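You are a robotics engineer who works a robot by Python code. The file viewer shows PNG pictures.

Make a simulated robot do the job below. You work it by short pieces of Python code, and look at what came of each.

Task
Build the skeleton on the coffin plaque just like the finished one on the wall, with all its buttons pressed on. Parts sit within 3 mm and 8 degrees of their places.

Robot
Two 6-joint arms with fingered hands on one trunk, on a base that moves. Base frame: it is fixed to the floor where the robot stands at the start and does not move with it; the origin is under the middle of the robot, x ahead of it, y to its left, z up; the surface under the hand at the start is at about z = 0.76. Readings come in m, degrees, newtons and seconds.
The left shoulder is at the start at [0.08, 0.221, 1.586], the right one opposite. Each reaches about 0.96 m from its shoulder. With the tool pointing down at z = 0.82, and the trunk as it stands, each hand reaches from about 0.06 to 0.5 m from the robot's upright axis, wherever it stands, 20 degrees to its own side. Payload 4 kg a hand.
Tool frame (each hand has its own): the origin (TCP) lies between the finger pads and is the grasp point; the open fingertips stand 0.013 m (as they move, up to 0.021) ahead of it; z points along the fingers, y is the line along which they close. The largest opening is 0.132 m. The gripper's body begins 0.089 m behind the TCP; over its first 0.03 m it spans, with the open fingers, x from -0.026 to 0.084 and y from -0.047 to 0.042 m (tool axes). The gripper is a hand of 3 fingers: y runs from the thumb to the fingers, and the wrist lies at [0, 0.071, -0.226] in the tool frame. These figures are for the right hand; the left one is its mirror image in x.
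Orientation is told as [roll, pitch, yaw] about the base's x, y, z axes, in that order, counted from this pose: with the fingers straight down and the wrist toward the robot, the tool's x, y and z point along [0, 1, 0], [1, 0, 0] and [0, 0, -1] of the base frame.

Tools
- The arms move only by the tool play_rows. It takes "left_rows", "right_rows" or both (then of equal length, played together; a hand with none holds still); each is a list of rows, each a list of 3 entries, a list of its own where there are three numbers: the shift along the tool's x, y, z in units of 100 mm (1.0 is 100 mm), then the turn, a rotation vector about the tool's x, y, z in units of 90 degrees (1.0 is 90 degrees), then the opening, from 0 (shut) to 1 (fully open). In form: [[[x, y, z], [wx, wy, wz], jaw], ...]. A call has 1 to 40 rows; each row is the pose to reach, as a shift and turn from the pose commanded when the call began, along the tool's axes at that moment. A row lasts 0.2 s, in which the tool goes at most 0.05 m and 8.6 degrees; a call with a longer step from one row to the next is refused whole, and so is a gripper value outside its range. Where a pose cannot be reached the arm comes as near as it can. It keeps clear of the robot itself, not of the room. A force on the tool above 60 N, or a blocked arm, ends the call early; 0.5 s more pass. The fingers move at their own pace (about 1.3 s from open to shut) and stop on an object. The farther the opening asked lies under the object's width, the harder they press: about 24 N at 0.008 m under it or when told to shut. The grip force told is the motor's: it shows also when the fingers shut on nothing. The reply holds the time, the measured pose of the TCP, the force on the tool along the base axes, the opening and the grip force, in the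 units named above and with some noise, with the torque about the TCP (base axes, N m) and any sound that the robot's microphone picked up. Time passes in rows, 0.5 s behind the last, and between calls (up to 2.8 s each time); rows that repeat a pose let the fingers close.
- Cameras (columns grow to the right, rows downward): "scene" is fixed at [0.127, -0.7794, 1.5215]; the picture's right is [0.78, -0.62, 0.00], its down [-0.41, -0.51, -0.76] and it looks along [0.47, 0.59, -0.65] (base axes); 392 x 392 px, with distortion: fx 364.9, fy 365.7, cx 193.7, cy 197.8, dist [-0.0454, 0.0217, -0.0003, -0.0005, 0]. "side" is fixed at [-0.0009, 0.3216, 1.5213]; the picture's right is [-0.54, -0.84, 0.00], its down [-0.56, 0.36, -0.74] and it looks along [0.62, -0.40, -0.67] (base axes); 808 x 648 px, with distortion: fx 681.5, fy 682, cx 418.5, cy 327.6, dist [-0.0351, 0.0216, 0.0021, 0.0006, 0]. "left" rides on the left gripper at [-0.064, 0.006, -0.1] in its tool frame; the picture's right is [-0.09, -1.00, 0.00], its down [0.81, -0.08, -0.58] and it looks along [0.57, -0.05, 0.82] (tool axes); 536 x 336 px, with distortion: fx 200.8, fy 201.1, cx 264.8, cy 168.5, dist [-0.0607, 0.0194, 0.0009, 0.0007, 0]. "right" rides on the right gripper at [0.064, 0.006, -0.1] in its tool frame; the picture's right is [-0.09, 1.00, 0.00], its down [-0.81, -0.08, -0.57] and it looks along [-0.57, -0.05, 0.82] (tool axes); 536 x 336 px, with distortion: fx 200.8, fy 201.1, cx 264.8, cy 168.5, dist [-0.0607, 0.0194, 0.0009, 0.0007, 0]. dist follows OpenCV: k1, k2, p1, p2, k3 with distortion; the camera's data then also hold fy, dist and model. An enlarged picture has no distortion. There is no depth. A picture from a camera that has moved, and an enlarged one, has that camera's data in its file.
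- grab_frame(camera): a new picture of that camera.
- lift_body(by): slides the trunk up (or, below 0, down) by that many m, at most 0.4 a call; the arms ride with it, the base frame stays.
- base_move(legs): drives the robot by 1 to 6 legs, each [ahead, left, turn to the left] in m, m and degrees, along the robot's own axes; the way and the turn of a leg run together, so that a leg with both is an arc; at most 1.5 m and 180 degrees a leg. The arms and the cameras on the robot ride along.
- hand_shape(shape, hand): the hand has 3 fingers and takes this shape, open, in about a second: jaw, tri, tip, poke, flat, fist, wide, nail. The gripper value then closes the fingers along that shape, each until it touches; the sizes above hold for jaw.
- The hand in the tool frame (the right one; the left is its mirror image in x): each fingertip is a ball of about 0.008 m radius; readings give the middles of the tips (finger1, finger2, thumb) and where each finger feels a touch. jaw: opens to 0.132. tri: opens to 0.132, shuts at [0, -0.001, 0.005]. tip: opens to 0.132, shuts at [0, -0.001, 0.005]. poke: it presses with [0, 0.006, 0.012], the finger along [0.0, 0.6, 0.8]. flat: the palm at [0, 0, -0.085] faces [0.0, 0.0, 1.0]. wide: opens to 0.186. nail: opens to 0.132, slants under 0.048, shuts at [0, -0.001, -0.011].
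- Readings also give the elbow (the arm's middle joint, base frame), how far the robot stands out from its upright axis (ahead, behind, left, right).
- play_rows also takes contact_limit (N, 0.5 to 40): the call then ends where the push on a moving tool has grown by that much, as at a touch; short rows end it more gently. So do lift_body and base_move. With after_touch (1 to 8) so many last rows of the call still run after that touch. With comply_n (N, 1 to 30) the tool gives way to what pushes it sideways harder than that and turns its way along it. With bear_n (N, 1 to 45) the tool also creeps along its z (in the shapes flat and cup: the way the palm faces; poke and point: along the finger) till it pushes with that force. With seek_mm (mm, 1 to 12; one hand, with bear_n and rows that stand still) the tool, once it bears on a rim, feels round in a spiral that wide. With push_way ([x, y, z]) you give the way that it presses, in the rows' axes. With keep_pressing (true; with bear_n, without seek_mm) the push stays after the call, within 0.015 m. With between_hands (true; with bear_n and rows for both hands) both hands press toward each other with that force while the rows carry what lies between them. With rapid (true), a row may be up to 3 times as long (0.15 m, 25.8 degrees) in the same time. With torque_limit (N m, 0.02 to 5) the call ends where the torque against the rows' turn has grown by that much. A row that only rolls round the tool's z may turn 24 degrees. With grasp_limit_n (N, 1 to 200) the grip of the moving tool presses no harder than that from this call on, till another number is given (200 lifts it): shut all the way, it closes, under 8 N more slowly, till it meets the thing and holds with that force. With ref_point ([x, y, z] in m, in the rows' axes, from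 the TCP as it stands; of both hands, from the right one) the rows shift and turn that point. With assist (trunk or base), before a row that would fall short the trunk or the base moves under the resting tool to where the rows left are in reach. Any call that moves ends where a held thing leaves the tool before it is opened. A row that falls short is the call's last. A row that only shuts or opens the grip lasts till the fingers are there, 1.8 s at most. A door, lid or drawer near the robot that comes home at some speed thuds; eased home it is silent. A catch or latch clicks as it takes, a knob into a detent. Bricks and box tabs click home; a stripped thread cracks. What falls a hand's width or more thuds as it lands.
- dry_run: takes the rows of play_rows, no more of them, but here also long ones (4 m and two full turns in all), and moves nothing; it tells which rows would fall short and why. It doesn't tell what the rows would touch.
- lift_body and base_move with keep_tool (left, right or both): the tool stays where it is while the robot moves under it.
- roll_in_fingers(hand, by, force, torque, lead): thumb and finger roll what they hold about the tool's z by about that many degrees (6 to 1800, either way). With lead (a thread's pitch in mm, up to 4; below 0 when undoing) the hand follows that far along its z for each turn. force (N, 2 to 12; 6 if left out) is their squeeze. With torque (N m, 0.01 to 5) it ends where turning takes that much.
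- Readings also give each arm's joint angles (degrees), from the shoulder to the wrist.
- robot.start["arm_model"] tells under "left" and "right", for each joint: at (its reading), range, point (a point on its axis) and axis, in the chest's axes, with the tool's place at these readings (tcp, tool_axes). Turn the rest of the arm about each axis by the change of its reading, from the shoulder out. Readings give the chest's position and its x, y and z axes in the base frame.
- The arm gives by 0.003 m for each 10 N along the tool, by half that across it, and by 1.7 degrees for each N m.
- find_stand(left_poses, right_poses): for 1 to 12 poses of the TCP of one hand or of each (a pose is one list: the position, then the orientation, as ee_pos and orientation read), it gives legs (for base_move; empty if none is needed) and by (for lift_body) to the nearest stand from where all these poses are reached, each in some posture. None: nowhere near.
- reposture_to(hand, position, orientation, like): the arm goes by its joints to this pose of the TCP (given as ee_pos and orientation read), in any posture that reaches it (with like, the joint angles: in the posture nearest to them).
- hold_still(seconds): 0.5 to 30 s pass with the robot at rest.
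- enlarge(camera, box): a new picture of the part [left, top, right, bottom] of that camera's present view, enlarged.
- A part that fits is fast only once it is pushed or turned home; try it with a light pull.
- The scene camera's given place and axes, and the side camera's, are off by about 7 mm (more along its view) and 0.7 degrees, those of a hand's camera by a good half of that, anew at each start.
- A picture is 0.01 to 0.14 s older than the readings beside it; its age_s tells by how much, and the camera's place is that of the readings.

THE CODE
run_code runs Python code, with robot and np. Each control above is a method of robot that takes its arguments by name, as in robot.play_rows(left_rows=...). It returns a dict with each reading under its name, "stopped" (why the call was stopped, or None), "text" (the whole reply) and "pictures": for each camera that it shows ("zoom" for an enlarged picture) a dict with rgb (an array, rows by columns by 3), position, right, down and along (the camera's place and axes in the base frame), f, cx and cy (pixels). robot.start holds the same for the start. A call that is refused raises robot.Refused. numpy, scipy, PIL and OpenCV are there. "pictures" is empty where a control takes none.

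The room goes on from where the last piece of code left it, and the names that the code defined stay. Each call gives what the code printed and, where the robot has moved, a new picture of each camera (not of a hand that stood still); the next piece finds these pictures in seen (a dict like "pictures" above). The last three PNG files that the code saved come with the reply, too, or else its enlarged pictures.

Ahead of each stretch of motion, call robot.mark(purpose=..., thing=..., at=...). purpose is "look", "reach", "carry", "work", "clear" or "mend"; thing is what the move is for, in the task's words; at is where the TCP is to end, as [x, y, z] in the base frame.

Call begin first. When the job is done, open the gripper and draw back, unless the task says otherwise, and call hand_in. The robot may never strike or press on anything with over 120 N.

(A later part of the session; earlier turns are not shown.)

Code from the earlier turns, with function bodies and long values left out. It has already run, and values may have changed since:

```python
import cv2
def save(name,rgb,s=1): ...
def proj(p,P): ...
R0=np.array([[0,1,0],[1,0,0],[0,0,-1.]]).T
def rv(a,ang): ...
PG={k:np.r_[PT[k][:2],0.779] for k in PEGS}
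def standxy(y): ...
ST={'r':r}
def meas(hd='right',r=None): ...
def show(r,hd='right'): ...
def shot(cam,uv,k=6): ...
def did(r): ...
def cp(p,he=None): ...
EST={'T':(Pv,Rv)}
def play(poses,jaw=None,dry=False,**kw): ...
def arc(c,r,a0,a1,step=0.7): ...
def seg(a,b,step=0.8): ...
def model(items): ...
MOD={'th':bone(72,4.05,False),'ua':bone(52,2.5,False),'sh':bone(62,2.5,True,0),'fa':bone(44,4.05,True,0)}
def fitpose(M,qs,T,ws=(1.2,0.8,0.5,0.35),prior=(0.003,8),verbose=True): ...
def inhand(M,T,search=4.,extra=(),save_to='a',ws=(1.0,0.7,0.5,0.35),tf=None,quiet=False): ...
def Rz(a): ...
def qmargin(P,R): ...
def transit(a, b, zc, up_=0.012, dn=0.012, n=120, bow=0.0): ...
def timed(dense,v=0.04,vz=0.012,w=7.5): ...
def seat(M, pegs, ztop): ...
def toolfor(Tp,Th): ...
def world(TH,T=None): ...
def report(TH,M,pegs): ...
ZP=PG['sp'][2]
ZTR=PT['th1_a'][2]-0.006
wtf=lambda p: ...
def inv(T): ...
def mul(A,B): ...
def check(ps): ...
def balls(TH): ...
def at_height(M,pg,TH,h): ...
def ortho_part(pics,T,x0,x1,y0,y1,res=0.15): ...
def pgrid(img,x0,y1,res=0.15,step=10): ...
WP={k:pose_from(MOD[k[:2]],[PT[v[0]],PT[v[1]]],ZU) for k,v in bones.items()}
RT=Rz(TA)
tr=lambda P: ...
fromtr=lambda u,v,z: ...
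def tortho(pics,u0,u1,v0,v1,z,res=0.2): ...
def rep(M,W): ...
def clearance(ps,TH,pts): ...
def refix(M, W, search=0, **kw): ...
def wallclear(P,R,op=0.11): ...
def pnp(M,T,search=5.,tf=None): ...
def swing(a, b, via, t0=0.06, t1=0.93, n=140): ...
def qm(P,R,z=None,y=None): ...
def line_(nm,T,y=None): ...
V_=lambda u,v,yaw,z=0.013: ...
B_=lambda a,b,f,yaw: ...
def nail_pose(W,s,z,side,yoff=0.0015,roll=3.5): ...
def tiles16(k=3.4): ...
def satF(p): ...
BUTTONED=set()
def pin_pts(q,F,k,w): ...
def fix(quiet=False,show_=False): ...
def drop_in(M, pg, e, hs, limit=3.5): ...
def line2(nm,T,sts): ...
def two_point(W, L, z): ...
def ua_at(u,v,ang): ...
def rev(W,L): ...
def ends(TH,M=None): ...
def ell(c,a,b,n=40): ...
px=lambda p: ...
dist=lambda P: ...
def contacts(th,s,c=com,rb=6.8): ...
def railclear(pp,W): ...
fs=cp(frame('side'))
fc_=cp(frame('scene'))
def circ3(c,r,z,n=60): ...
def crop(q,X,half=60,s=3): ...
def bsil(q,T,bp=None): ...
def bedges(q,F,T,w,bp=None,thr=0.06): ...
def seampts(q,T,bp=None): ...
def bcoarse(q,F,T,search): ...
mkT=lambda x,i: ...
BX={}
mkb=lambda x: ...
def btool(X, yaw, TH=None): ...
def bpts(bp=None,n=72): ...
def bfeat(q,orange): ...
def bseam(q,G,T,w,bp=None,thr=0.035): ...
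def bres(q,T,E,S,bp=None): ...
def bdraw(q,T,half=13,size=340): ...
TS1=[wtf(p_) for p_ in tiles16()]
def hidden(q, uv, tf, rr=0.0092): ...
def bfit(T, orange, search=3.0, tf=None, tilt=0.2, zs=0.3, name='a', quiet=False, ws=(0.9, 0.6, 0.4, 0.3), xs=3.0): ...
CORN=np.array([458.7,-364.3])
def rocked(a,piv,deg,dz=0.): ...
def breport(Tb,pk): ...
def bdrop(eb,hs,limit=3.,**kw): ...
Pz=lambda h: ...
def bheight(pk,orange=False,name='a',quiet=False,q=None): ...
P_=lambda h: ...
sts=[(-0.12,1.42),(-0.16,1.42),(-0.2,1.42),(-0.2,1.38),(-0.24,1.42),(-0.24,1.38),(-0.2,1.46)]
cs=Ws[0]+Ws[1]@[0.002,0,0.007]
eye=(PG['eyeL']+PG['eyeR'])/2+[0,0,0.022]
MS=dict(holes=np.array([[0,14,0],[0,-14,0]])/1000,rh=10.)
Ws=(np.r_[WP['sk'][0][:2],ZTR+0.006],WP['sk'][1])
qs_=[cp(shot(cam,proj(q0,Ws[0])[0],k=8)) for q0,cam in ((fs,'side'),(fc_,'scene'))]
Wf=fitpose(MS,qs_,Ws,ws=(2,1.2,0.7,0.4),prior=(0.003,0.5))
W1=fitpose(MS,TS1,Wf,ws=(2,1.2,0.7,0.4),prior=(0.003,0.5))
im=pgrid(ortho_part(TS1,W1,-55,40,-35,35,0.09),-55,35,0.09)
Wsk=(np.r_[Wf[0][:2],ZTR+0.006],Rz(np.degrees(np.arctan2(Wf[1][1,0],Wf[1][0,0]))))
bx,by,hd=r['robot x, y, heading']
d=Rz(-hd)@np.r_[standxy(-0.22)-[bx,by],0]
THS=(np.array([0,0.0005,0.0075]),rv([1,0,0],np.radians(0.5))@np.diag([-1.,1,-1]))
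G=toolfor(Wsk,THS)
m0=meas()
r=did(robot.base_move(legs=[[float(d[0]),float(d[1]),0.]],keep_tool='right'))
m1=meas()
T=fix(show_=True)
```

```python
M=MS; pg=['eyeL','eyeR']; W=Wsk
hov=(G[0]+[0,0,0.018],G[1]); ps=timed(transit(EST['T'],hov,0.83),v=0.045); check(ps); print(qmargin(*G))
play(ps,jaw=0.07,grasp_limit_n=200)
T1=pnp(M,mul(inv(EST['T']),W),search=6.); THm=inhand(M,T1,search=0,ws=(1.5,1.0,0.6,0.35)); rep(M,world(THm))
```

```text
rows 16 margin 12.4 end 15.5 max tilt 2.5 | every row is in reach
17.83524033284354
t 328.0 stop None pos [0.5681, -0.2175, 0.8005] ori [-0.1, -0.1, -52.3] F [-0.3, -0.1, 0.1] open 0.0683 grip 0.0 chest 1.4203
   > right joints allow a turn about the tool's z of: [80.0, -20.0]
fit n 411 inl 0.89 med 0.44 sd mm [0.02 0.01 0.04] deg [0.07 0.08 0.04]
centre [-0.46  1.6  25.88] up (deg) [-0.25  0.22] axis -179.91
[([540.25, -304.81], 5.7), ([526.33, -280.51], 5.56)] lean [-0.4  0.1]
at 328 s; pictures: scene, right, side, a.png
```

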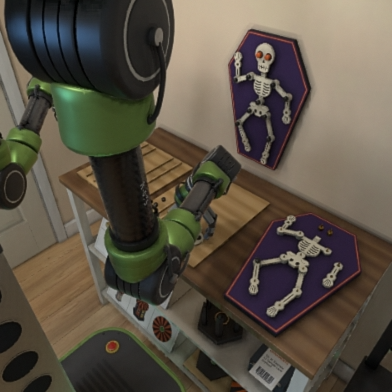

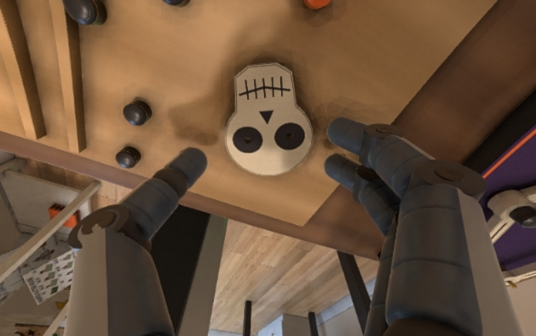

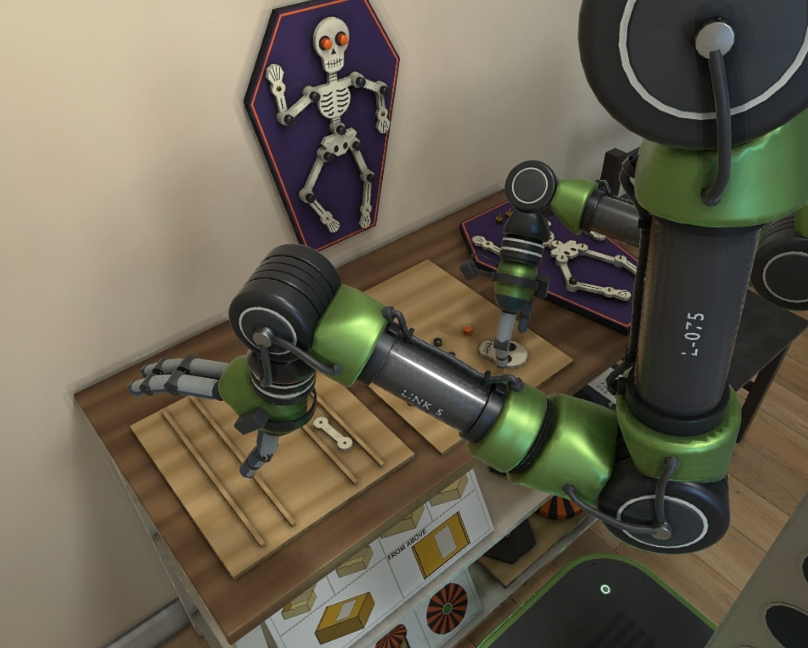

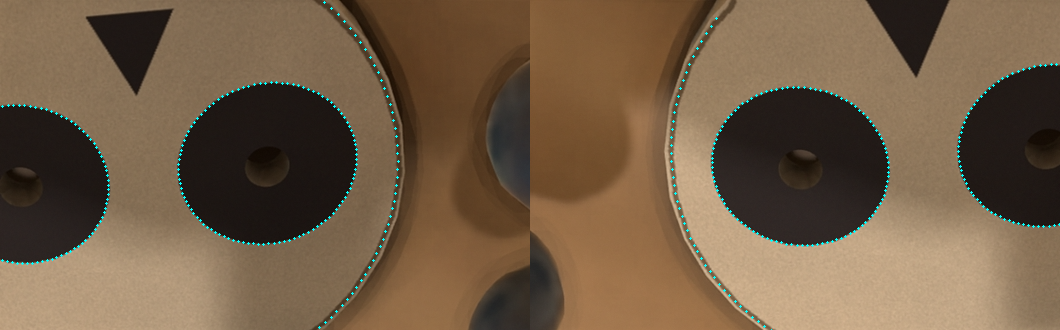

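```python
MS['extra']=[(-0.033,0,0),(0.02,0,0)]
THm=refix(M,W,save_to=None); a=EST['T']; G=toolfor(W,THS); G=(G[0],a[1])
play([(G[0]+[0,0,z],G[1]) for z in (0.014,0.008,0.003,0.0015)],jaw=0.066,contact_limit=3)
a=EST['T']; play([a]*4,jaw=[0.066,0.066,0,0],bear_n=3,grasp_limit_n=2.5)
TH=inhand(M,pnp(M,THS,search=4.),search=0,ws=(1.5,1.0,0.6,0.35)); balls(TH); rep(M,world(TH))
```

```text
fit n 711 inl 0.86 med 0.53 sd mm [0.01 0.   0.02] deg [0.03 0.06 0.02]
centre [-0.37  1.6  25.72] up (deg) [-0.99  0.17] axis -179.9
refix [-0.48  1.22  0.21] tcp [ 532.47 -289.57] 31.7
t 329.1 stop None pos [0.5693, -0.2191, 0.7855] ori [-0.1, -0.1, -52.3] F [-0.2, 0.0, -0.4] open 0.0649 grip 0.1 chest 1.4203
   > right joints allow a turn about the tool's z of: [80.0, -30.0]
t 331.1 stop None pos [0.5693, -0.219, 0.7837] ori [-0.1, -0.1, -52.3] F [-1.1, 0.7, 4.1] open 0.0518 grip 2.2 chest 1.4203
   > left_mean force: [0.12, 0.17, 0.11]
   > right_mean force: [-0.04, 0.21, 1.79]
   > right_touch: [[0.0104, 0.03, 0.0117], [-0.0105, 0.0321, 0.011], [0.0, -0.0323, 0.0107]]
   > right joints allow a turn about the tool's z of: [80.0, -30.0]
fit n 613 inl 0.83 med 0.56 sd mm [0.01 0.01 0.02] deg [0.03 0.05 0.02]
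centre [-0.87  0.46  8.18] up (deg) [-0.65  0.16] axis 179.29
balls in part [[-12.1, 34.0, 2.8], [12.0, 35.5, 3.4], [-1.6, -35.8, 4.3]]
[([539.41, -303.64], 5.0), ([525.1, -279.57], 5.03)] lean [-0.4 -0.3]
at 331 s; pictures: scene, right, side, a.png
```

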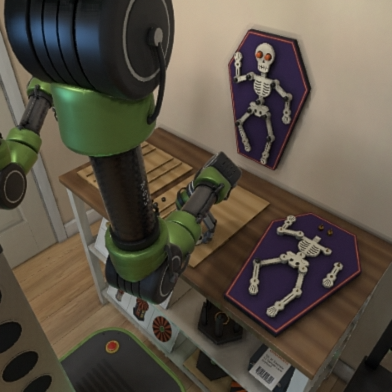

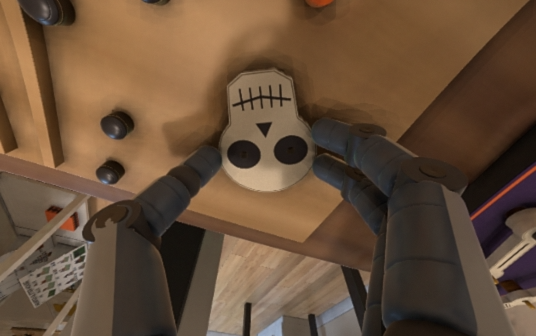

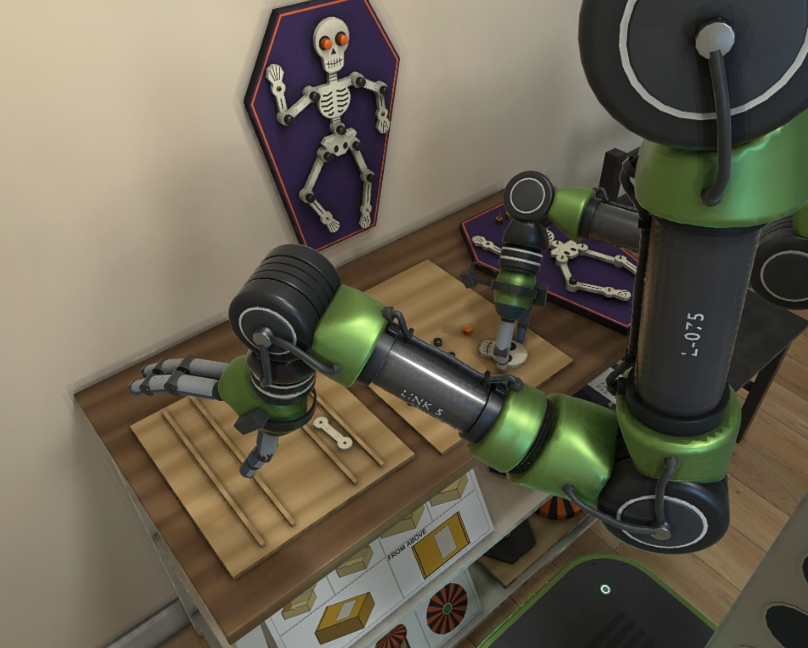

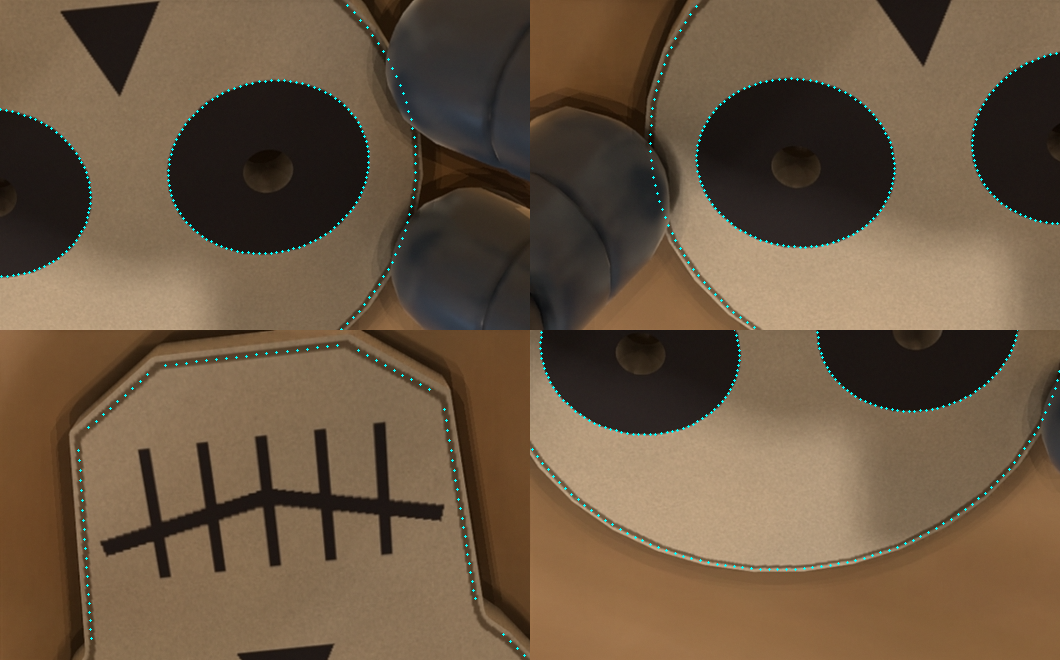

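```python
t_=np.radians(np.linspace(-135,135,130)); N_=np.c_[np.cos(t_)/28.3,np.sin(t_)/28.65]
MS.update(model([(0,arc((0,s_*14),10.,0,360,0.6)) for s_ in (1,-1)]+[(1,(np.c_[2+28.3*np.cos(t_),28.65*np.sin(t_)],N_/np.linalg.norm(N_,axis=1)[:,None]))]+[(1,seg(a_,b_)) for s_ in (1,-1) for a_,b_ in (((-22,s_*17.85),(-38.5,s_*15.5)),((-40.2,s_*14.2),(-43.7,s_*8.6)))]+[(1,seg((-44.25,-7),(-44.25,7)))]))
TH=inhand(M,TH,search=0,save_to=None); Wn=world(TH); EST['T']=(EST['T'][0]+[0,0,ZTR+0.006-Wn[0][2]],EST['T'][1]); Wn=world(TH)
a=EST['T']; d=fromtr(*(CORN+[8.5,14.5]),0)-(Wn[0]+Wn[1]@[0.002,0,0]); d[2]=0; print(d*1000)
fs_=np.cumsum([0.4,0.9,1,1,1,1,0.8,0.35]); ps=[(a[0]+d*f/fs_[-1],a[1]) for f in fs_]; print([round(qmargin(*p_)) for p_ in ps])
robot.mark(purpose='work',thing='skull',at=ps[-1][0].tolist())
play(ps,bear_n=2.5)
TH=inhand(M,TH,search=0,ws=(1.5,1.0,0.6,0.35),save_to=None); balls(TH); rep(M,world(TH)); Wn=world(TH); print('centre',tr(Wn[0]+Wn[1]@[0.002,0,0]))
TC=[wtf(p_) for p_ in tiles16()]; save('a',tortho(TC,420,540,-400,-290,ZTR+Wn[0][2]-ZTR-0.006,0.14))
```

```text
fit n 622 inl 0.89 med 0.47 sd mm [0.01 0.01 0.02] deg [0.03 0.04 0.02]
centre [-0.89  0.45  8.22] up (deg) [-0.37  0.15] axis 179.28
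[-55.1073 -65.1195   0.    ]
[17, 17, 16, 15, 15, 14, 14, 13]
t 333.1 stop None pos [0.5149, -0.2849, 0.784] ori [0.0, 0.0, -52.3] F [0.7, 1.3, 2.6] open 0.0513 grip 2.2 chest 1.4203
   > right_touch: [[0.0095, 0.0286, 0.0075], [-0.0102, 0.0288, 0.0069], [-0.0017, -0.028, 0.0088]]
   > right joints allow a turn about the tool's z of: [90.0, -20.0]
fit n 609 inl 0.9 med 0.46 sd mm [0.01 0.01 0.02] deg [0.03 0.04 0.02]
centre [-0.54  0.59  8.07] up (deg) [-0.29  0.12] axis 179.4
balls in part [[-11.8, 33.8, 2.8], [12.3, 35.4, 3.2], [-1.3, -34.2, 4.2]]
[([479.15, -363.99], 6.95), ([464.89, -339.89], 7.01)] lean [-0.2 -0.2]
centre [ 470.3033 -352.9617]
at 333 s; pictures: scene, right, side, a.png
```

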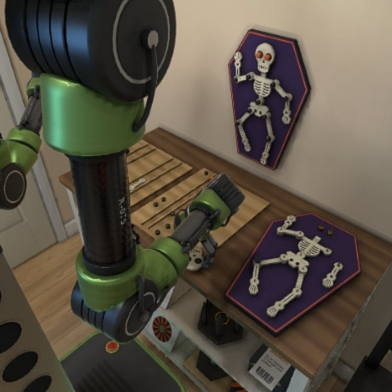

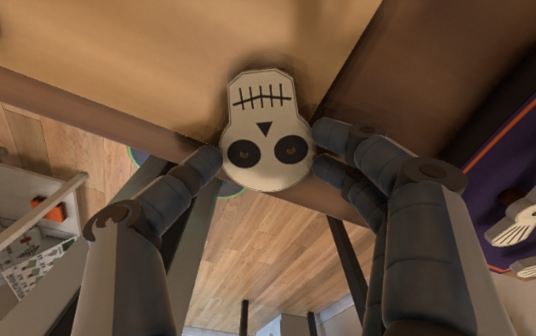

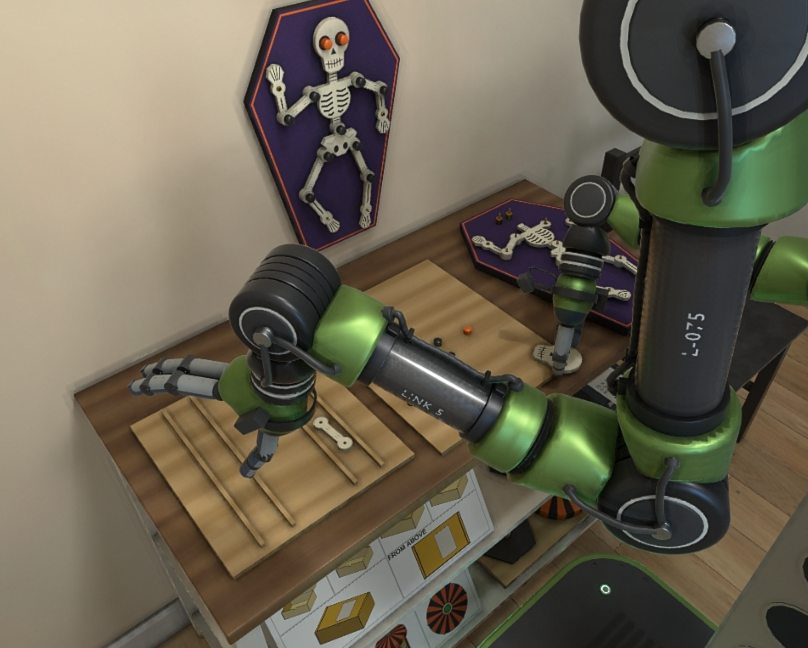

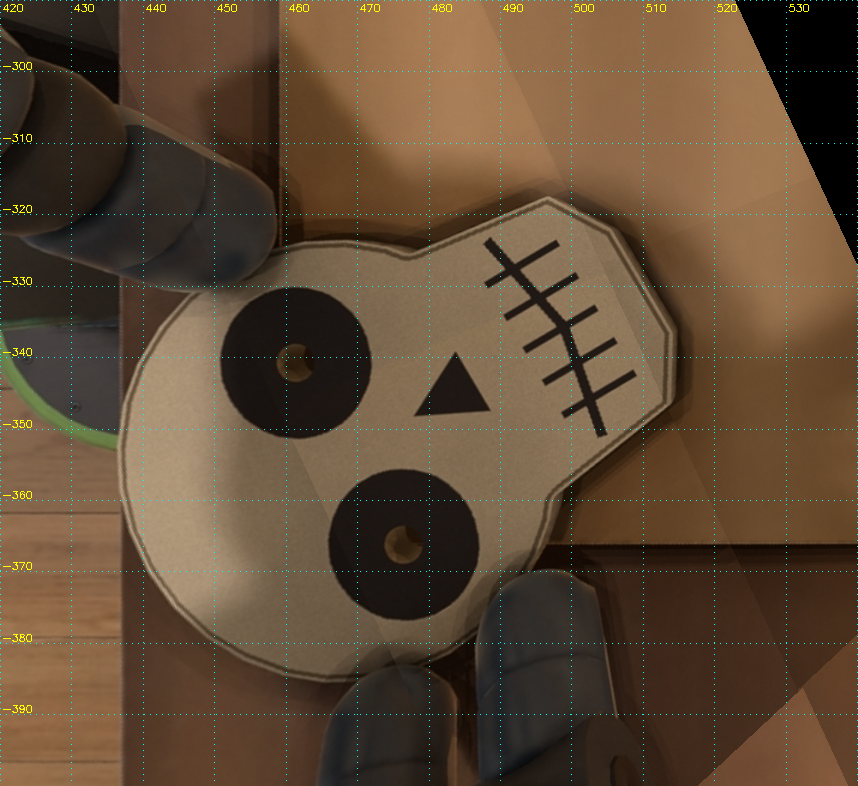

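```python
a=EST['T']; d=RT@np.array([-0.0042,0.0008,0])
play([(a[0]+d*f,a[1]) for f in (0.6,1.0)],bear_n=2)
TH=inhand(M,TH,search=0,save_to=None); W=world(TH); print('centre',tr(W[0]+W[1]@[0.002,0,0]))
a=EST['T']; THD=(np.array([0.0003,0.0005,0.0017]),THS[1]); G=toolfor((W[0],Rz(np.degrees(np.arctan2(W[1][1,0],W[1][0,0])))),THD); G=(G[0],a[1]); print((G[0]-a[0])*1000)
robot.mark(purpose='reach',thing='skull',at=G[0].tolist())
play([(a[0]+[0,0,0.0005],a[1]),(np.r_[G[0][:2],a[0][2]-0.002],a[1]),(G[0]+[0,0,0.002],a[1]),G],jaw=[0.064]*4,grasp_limit_n=200,contact_limit=4)
TH=inhand(M,pnp(M,THD,search=4.),search=0,ws=(1.5,1.0,0.6,0.35)); balls(TH)
```

```text
t 334.1 stop None pos [0.5099, -0.2823, 0.7838] ori [-0.1, -0.1, -52.3] F [1.1, 0.2, 3.0] open 0.0513 grip 2.5 chest 1.4203
   > right_touch: [[0.0088, 0.0277, 0.0092], [-0.0094, 0.0306, 0.0095], [-0.0009, -0.0275, 0.0093]]
   > right joints allow a turn about the tool's z of: [90.0, -20.0]
fit n 613 inl 0.89 med 0.47 sd mm [0.01 0.01 0.02] deg [0.03 0.04 0.02]
centre [-0.54  0.85  8.35] up (deg) [-0.37  0.2 ] axis 179.34
centre [ 465.8294 -349.9601]
[-0.4628 -0.8015 -6.6506]
t 336.1 stop None pos [0.5091, -0.285, 0.7759] ori [-0.1, -0.1, -52.3] F [0.3, -0.5, -0.1] open 0.0637 grip 0.0 chest 1.4203
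   > right joints allow a turn about the tool's z of: [90.0, -20.0]
fit n 594 inl 0.86 med 0.5 sd mm [0.01 0.   0.02] deg [0.03 0.04 0.02]
centre [0.56 0.56 0.8 ] up (deg) [-0.38  0.17] axis 179.24
balls in part [[-10.0, 38.8, -4.0], [12.8, 40.0, -3.7], [-0.1, -41.3, -3.8]]
at 336 s; pictures: scene, right, side, a.png
```

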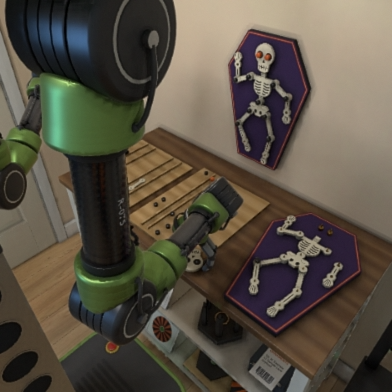

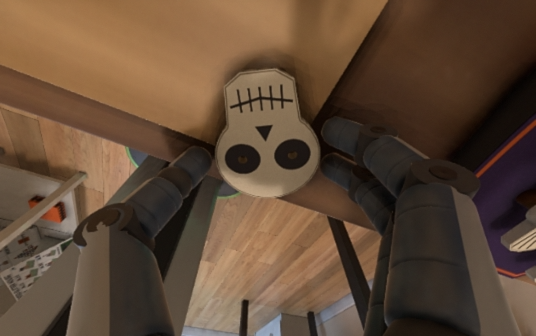

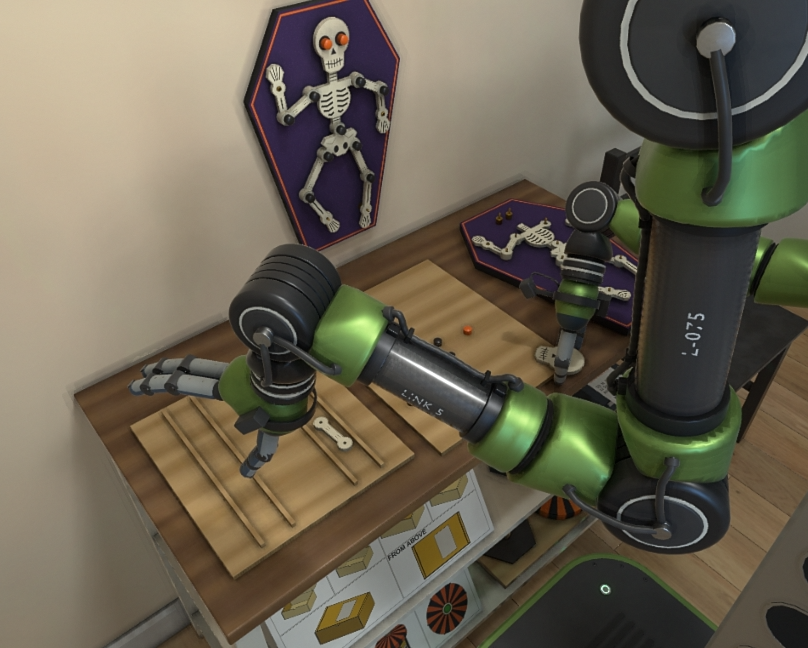

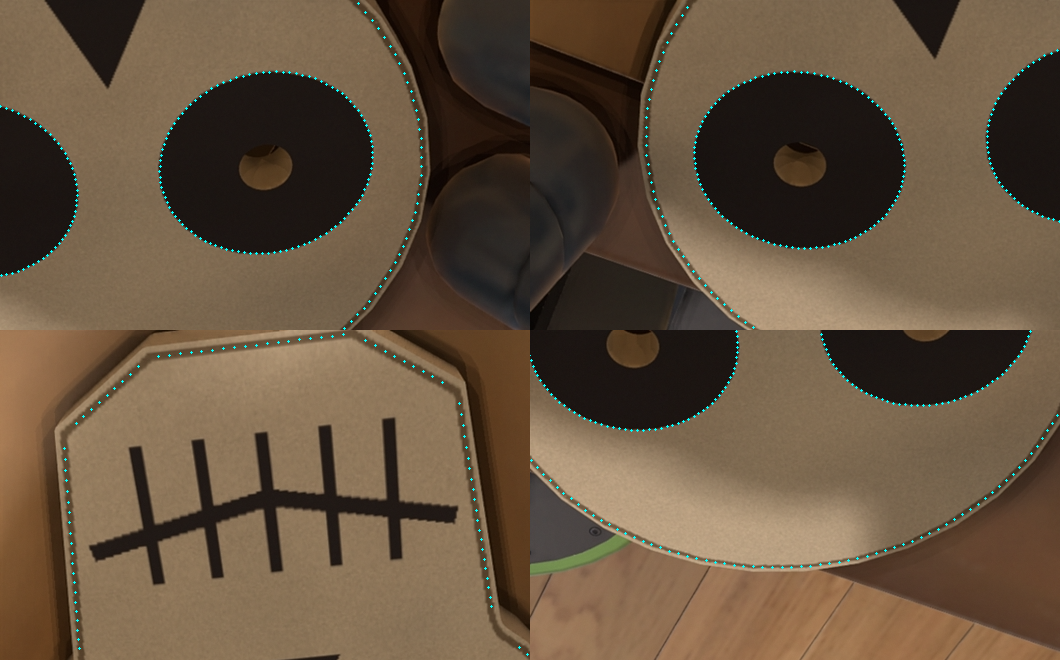

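```python
a=EST['T']; play([a]*2,jaw=[0,0],grasp_limit_n=3.)
TH=inhand(M,TH,search=0,ws=(1.5,1.0,0.6,0.35),save_to=None); balls(TH)
b=at_height(M,pg,TH,33); ps2=timed(transit(EST['T'],b,0.848)); check(ps2)
cor=[(x/1000,y/1000,z/1000) for x,y,z in ((-45,8,-6),(-45,-8,-6),(31,0,-6),(0,45,-13),(0,-45,-13),(20,38,-13),(-20,38,-13))]
print(clearance(ps2,TH,cor)); print([float(wallclear(*p_,0.06)) for p_ in ps2])
robot.mark(purpose='carry',thing='skull',at=b[0].tolist())
n0=4; play(ps2[:n0]); TH=inhand(M,TH,search=0,save_to=None); balls(TH)
```

```text
t 337.2 stop None pos [0.5092, -0.2848, 0.7758] ori [-0.1, -0.1, -52.3] F [0.0, 0.1, -1.3] open 0.0544 grip 3.2 chest 1.4203
   > left_mean force: [0.0, -0.06, 0.23]
   > right_mean force: [0.08, 0.04, 0.23]
   > right_touch: [[0.0091, 0.0278, 0.0046], [-0.0091, 0.0293, 0.0056], [-0.0021, -0.0289, 0.004]]
   > right joints allow a turn about the tool's z of: [90.0, -20.0]
fit n 601 inl 0.86 med 0.51 sd mm [0.01 0.   0.02] deg [0.03 0.04 0.02]
centre [0.28 0.62 0.07] up (deg) [-0.23  0.27] axis 179.19
balls in part [[-10.9, 33.7, -5.7], [12.5, 33.4, -5.4], [0.7, -36.0, -4.2]]
rows 32 margin 4.0 end 28.6 max tilt 31.0 | every row is in reach
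[-32. -20.  -9.   3.  15.  27.  32.  31.  28.  24.  21.  18.  16.  14.  13.  13.  13.  14.  16.  18.  21.  24.  27.  31.  33.  33.  34.  34.  31.  19.   7.
   3.]
[307.7, 307.7, 308.3, 308.5, 308.8, 308.9, 298.0, 286.7, 279.3, 272.0, 257.4, 244.8, 233.8, 223.9, 215.1, 206.9, 199.4, 192.3, 185.3, 174.8, 164.8, 155.5, 135.6, 105.3, 77.4, 67.4, 68.5, 70.1, 72.3, 71.4, 71.4, 71.4]
t 338.7 stop None pos [0.5079, -0.2861, 0.8182] ori [0.9, 0.0, -52.4] F [-0.1, 0.0, 0.5] open 0.054 grip 2.9 chest 1.4203
   > right_touch: [[0.0092, 0.0284, 0.0047], [-0.0095, 0.0296, 0.0053], [-0.0013, -0.0282, 0.0045]]
   > right joints allow a turn about the tool's z of: [90.0, -10.0]
fit n 596 inl 0.88 med 0.49 sd mm [0.01 0.   0.02] deg [0.03 0.04 0.02]
centre [0.23 0.64 0.15] up (deg) [-1.09  0.44] axis 179.22
balls in part [[-10.9, 33.7, -5.7], [12.5, 33.4, -5.1], [0.7, -36.0, -4.2]]
at 339 s; pictures: scene, right, side, 2360_zoom.png, 2361_zoom.png, 2362_zoom.png
```

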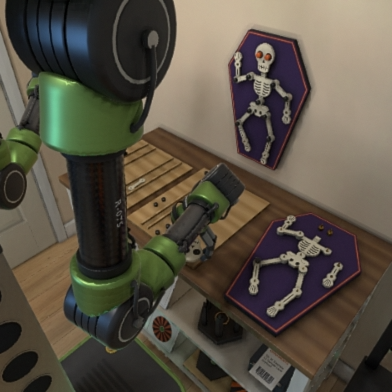

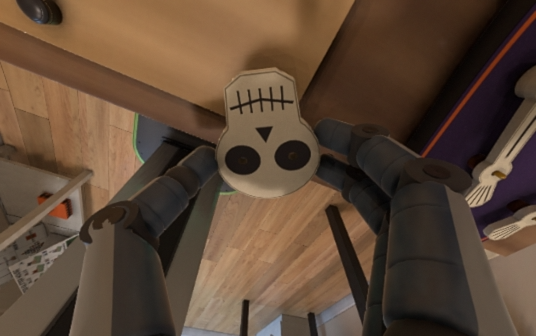

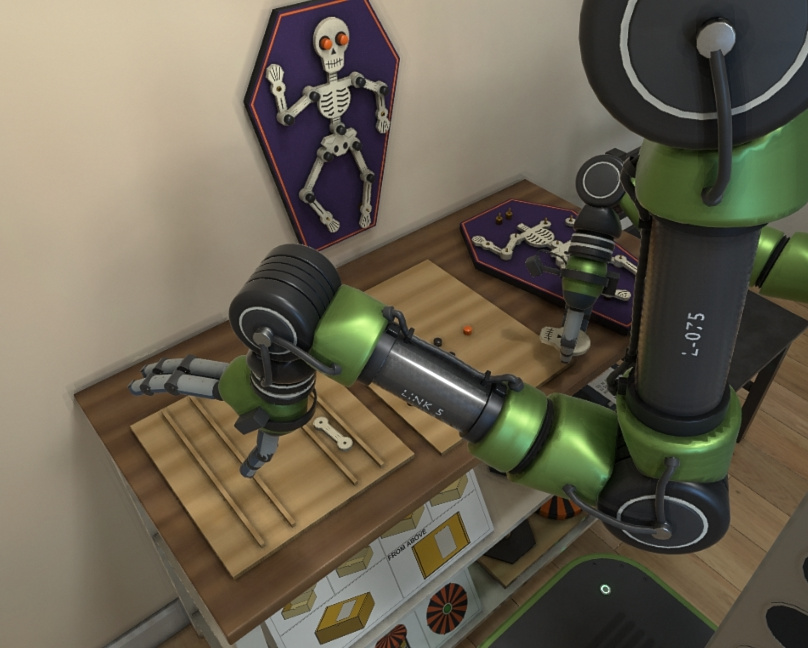

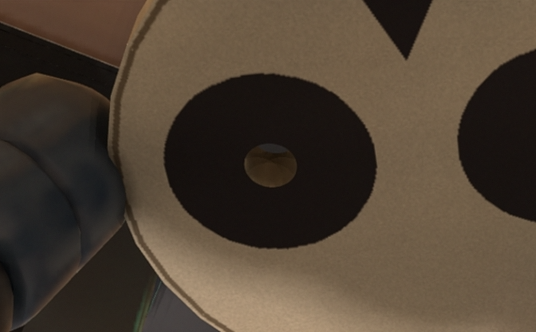

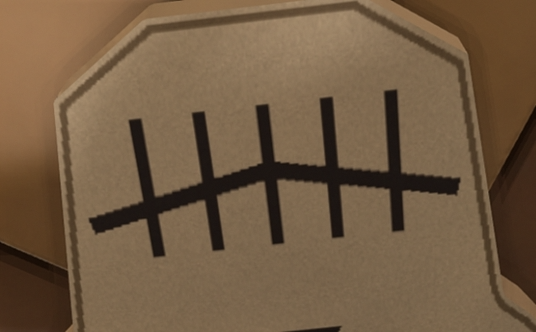

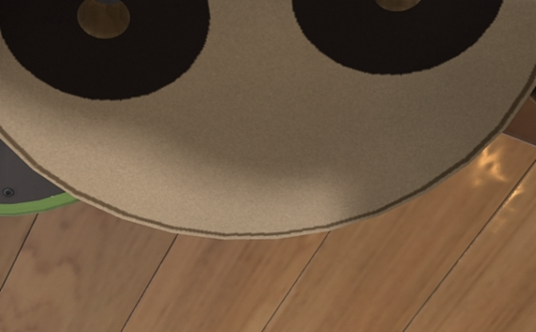

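```python
b=at_height(M,pg,TH,31.5); ps2=timed(transit(EST['T'],b,0.85)); check(ps2)
play(ps2)
T=fix(show_=True); TH=inhand(M,TH,search=0,save_to=None); balls(TH); e=report(TH,M,pg)
```

```text
rows 30 margin 4.0 end 30.9 max tilt 31.2 | every row is in reach
t 345.1 stop None pos [0.8662, -0.4459, 0.8178] ori [-1.0, -0.3, 96.6] F [-0.2, 1.3, -0.8] open 0.0539 grip 2.8 chest 1.4206
   > right_touch: [[0.0083, 0.0291, 0.0052], [-0.0103, 0.0289, 0.0054], [-0.0018, -0.028, 0.0036]]
   > right joints allow a turn about the tool's z of: [30.0, -70.0]
fix: lines [0, 1, 4, 5] pegs ['shR'] parts ['faL', 'rib', 'uaL'] med 0.21 sd [0.08 0.11 0.04] pose [ 0.8627 -0.444   0.8169] [-1.02 -0.26 96.62] vs est [-3.37 -0.33  1.31]
fit n 595 inl 0.87 med 0.48 sd mm [0.01 0.   0.02] deg [0.03 0.04 0.02]
centre [0.22 0.71 0.32] up (deg) [-1.13  0.43] axis 179.2
balls in part [[-10.9, 33.6, -5.5], [12.5, 33.4, -4.9], [0.7, -36.1, -4.0]]
underside holes vs pegs [[-3.29, -0.24, 32.57], [-3.45, -0.31, 32.65]] tilt [0.09 0.19]
at 345 s; pictures: scene, right, side, r.png
```

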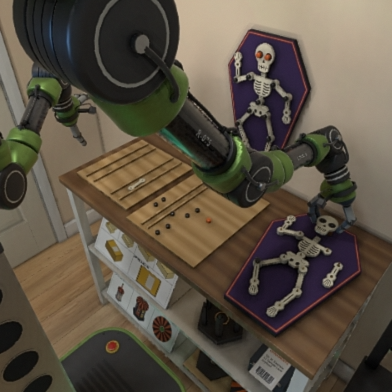

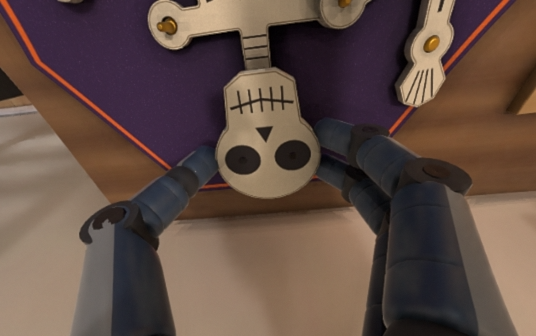

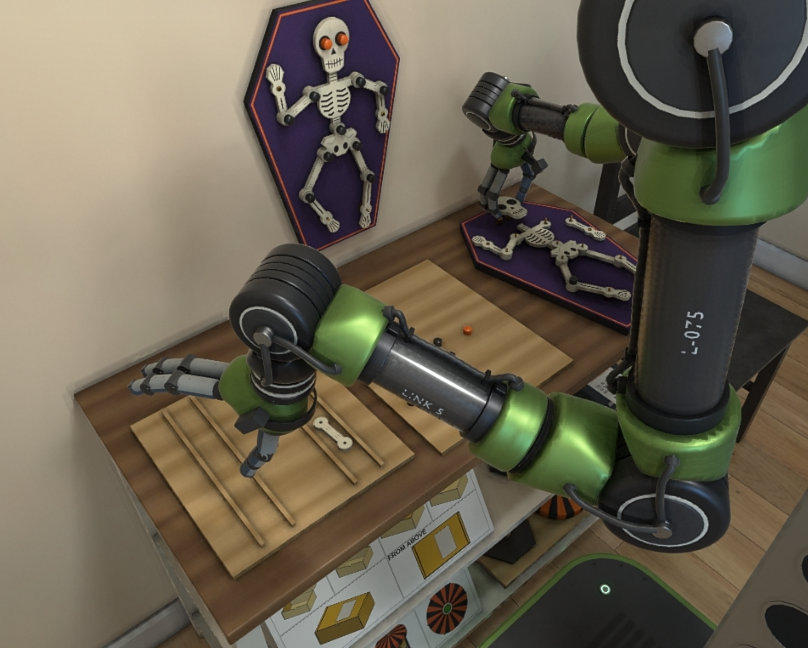

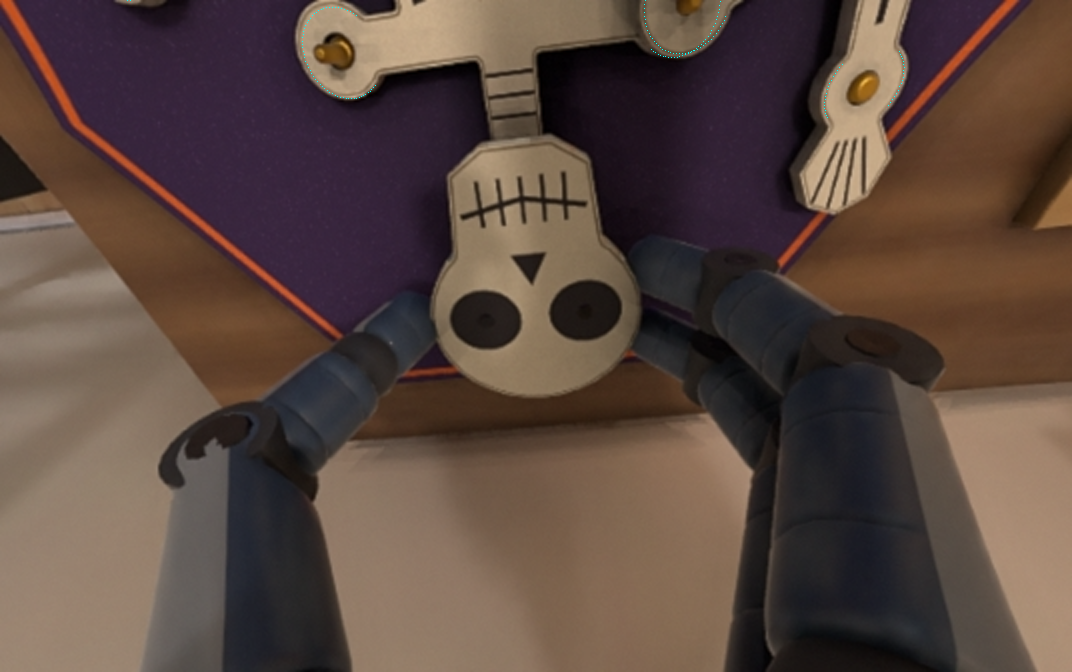

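```python
def shift(e,h):
    a=EST['T']; e=np.atleast_2d(e); d=np.r_[-e[:,:2].mean(0),h-e[:,2].mean()]/1000
    return play([(a[0]+d*[0.7,0.7,0.5],a[1]),(a[0]+d,a[1])])
shift(e,27); T=fix(); TH=inhand(M,TH,search=0,save_to=None); e=report(TH,M,pg)
if np.abs(e[:,:2]).max()<1.5:
    drop_in(M,pg,e,[24,22,20,18,15.5,13]); T=fix(); TH=inhand(M,TH,search=0); balls(TH); e=report(TH,M,pg)
```

```text
t 345.9 stop None pos [0.8686, -0.4464, 0.8102] ori [-1.0, -0.3, 96.6] F [-0.3, -0.6, -0.4] open 0.0539 grip 2.8 chest 1.4206
   > right_touch: [[0.0087, 0.0299, 0.0048], [-0.0104, 0.0283, 0.0051], [-0.0015, -0.0283, 0.0034]]
   > right joints allow a turn about the tool's z of: [30.0, -70.0]
fix: lines [0, 4, 5] pegs ['shR'] parts ['faL', 'rib', 'uaL'] med 0.23 sd [0.09 0.09 0.04] pose [ 0.8662 -0.4448  0.8099] [-1.06 -0.3  96.62] vs est [ 0.13 -1.05 -1.38]
fit n 598 inl 0.87 med 0.48 sd mm [0.01 0.   0.02] deg [0.03 0.04 0.02]
centre [0.22 0.71 0.32] up (deg) [-1.14  0.43] axis 179.2
underside holes vs pegs [[0.21, -1.01, 25.6], [0.05, -1.08, 25.65]] tilt [0.07 0.14]
t 348.0 stop None pos [0.8699, -0.4433, 0.7982] ori [-1.2, -0.3, 96.5] F [-0.2, 0.5, 0.0] open 0.0464 grip 3.1 chest 1.4206
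   > right joints allow a turn about the tool's z of: [20.0, -70.0]
fix: lines [0, 4, 5] pegs ['shR'] parts ['faL', 'uaL'] med 0.23 sd [0.08 0.09 0.04] pose [ 0.8674 -0.4424  0.7971] [-1.13 -0.28 96.62] vs est [ 1.32  1.27 -0.24]
fit n 72 inl 0.39 med 1.51 sd mm [0.03 0.02 0.06] deg [0.12 0.14 0.06]
centre [ 1.24  0.48 -0.9 ] up (deg) [-2.89  0.46] axis 177.34
balls in part [[-9.5, 30.1, -6.1], [14.3, 29.3, -5.4], [-0.8, -31.6, -5.8]]
underside holes vs pegs [[-0.23, 0.86, 13.95], [0.51, 0.92, 13.99]] tilt [1.73 0.38]
at 348 s; pictures: scene, right, side, a.png
```

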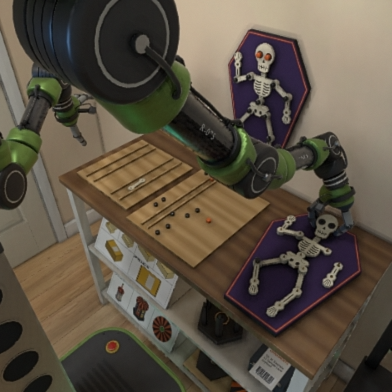

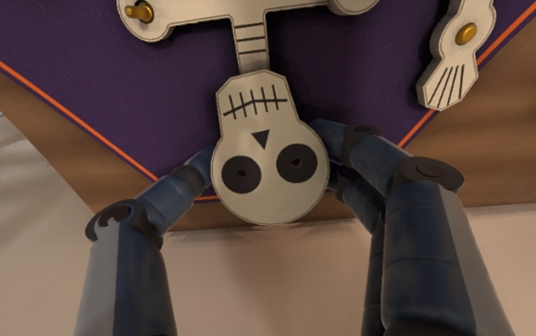

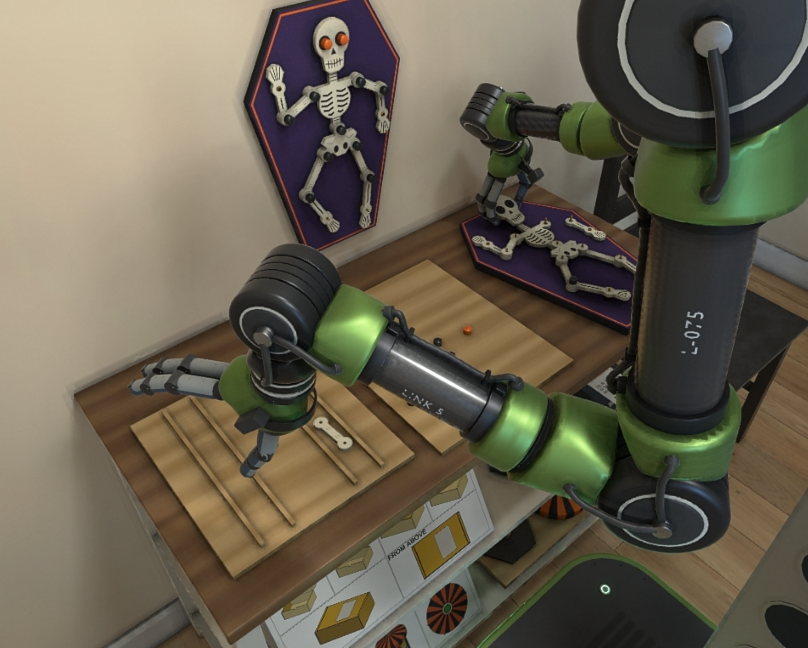

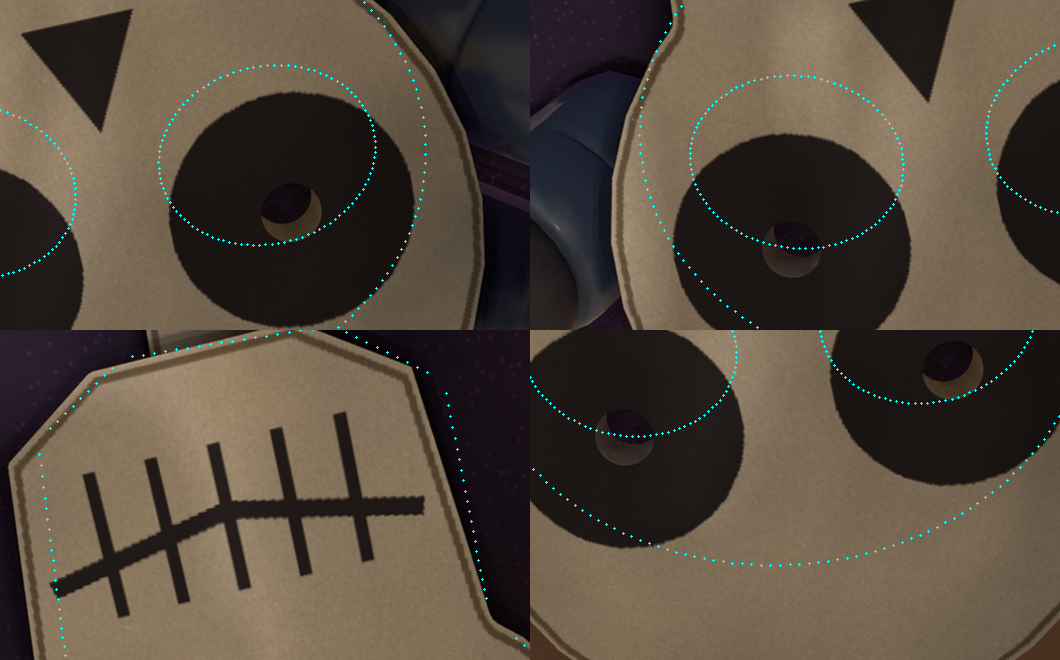

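```python
best=None
for tl in (10,18,25):
    T0=(np.array([0.0,0.001,-0.012]),rv([0,1,0],np.radians(-tl))@rv([0,0,1],np.radians(-5))@THS[1])
    T1=pnp(M,T0,search=9.); T2=inhand(M,T1,search=0,ws=(3,2,1.2,0.7,0.35),save_to='a'); T2=inhand(M,T2,search=0,ws=(1.2,0.7,0.35),save_to='a')
TK=T2; WK=world(TK); balls(TK); e=report(TK,M,pg)
for k in pg: print(k,'pin tip in part',np.round(WK[1].T@(PG[k]+[0,0,0.0234]-WK[0])*1000,2))
print('chin underside',np.round((WK[0]+WK[1]@[-0.045,0,-0.006]-(PG['eyeL']+PG['eyeR'])/2)*1000,1))
ims=[]
for q0,cam in ((fs,'side'),(fc_,'scene')):
    q=cp(shot(cam,proj(q0,WK[0]+WK[1]@[-0.008,0,-0.008])[0],k=9 if cam=='side' else 7)); ims.append(cv2.resize(q['rgb'],None,fx=640/q['rgb'].shape[0],fy=640/q['rgb'].shape[0],interpolation=cv2.INTER_CUBIC)[:640])
save('b',np.hstack(ims)); print(ST['r']['right_fingertips'])
```

```text
fit n 490 inl 0.79 med 0.59 sd mm [0.01 0.01 0.01] deg [0.05 0.04 0.02]
centre [  2.65   1.22 -14.  ] up (deg) [19.37  0.08] axis 172.12
fit n 491 inl 0.76 med 0.65 sd mm [0.01 0.01 0.01] deg [0.05 0.04 0.03]
centre [  2.65   1.22 -13.98] up (deg) [19.37  0.06] axis 172.1
fit n 488 inl 0.75 med 0.65 sd mm [0.01 0.01 0.01] deg [0.05 0.04 0.03]
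centre [  2.65   1.22 -13.99] up (deg) [19.37  0.06] axis 172.1
fit n 491 inl 0.76 med 0.65 sd mm [0.01 0.01 0.01] deg [0.05 0.04 0.03]
centre [  2.65   1.22 -13.98] up (deg) [19.37  0.06] axis 172.1
fit n 482 inl 0.75 med 0.68 sd mm [0.01 0.01 0.01] deg [0.05 0.04 0.03]
centre [  2.64   1.21 -13.98] up (deg) [19.35  0.03] axis 172.11
fit n 491 inl 0.76 med 0.65 sd mm [0.01 0.01 0.01] deg [0.05 0.04 0.03]
centre [  2.65   1.22 -13.98] up (deg) [19.38  0.06] axis 172.1
balls in part [[-11.7, 30.7, -14.4], [10.4, 28.1, -23.0], [-8.8, -31.5, -18.2]]
underside holes vs pegs [[-0.68, 1.42, 26.83], [2.1, 1.92, 28.0]] tilt [-20.27  -2.56]
eyeL pin tip in part [-0.93 12.61 -9.38]
eyeR pin tip in part [ -3.98 -15.18  -9.47]
chin underside [-40.   -8.8  11.5]
[[0.0124, 0.0301, 0.0049], [-0.0114, 0.0304, 0.0054], [0.0009, -0.0312, 0.0047]]
at 348 s; pictures: a.png, b.png
```

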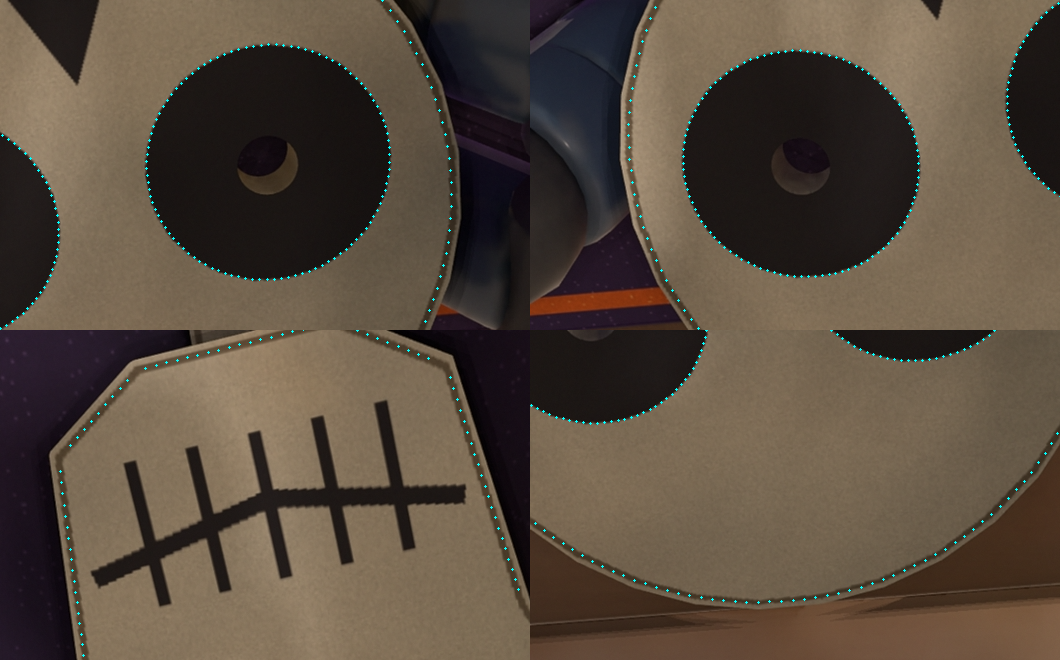

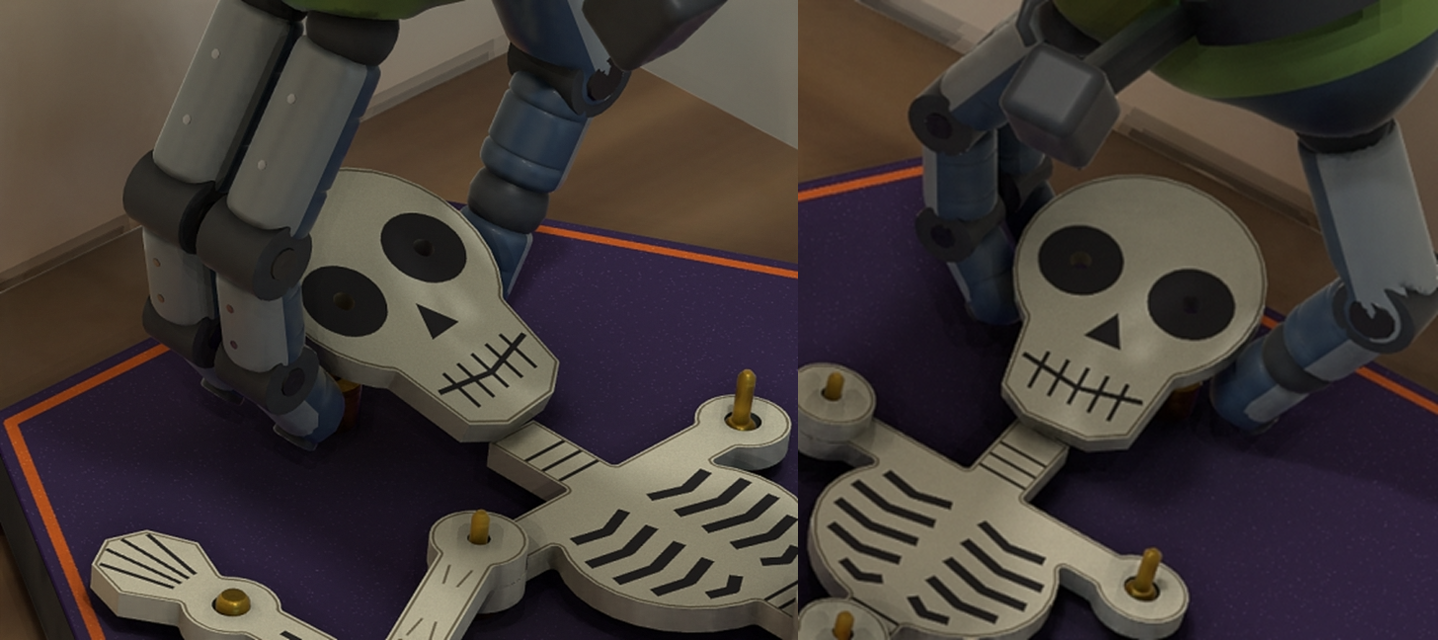

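```python
Wf_=seat(M,pg,ZP+0.0111); q=cp(shot('side',proj(fs,WK[0]+WK[1]@[-0.03,0,-0.008])[0],k=12))
save('a',pgrid(ortho_part([q],Wf_,-70,-20,-25,25,0.07),-70,25,0.07))
print([np.round(Wf_[1].T@(WK[0]+WK[1]@np.array([-0.045,y_,-0.006])-Wf_[0])*1000,1) for y_ in (-0.008,0.008)])
tp=np.array(ST['r']['right_fingertips']); print(((EST['T'][0]+tp@EST['T'][1].T)[:,2]-ZP)*1000)
```

```text
[array([-40.1, -11.3,   0.7]), array([-41.7,   4.6,   0.1])]
[14.116  14.0858 14.2424]
at 348 s; pictures: a.png
```

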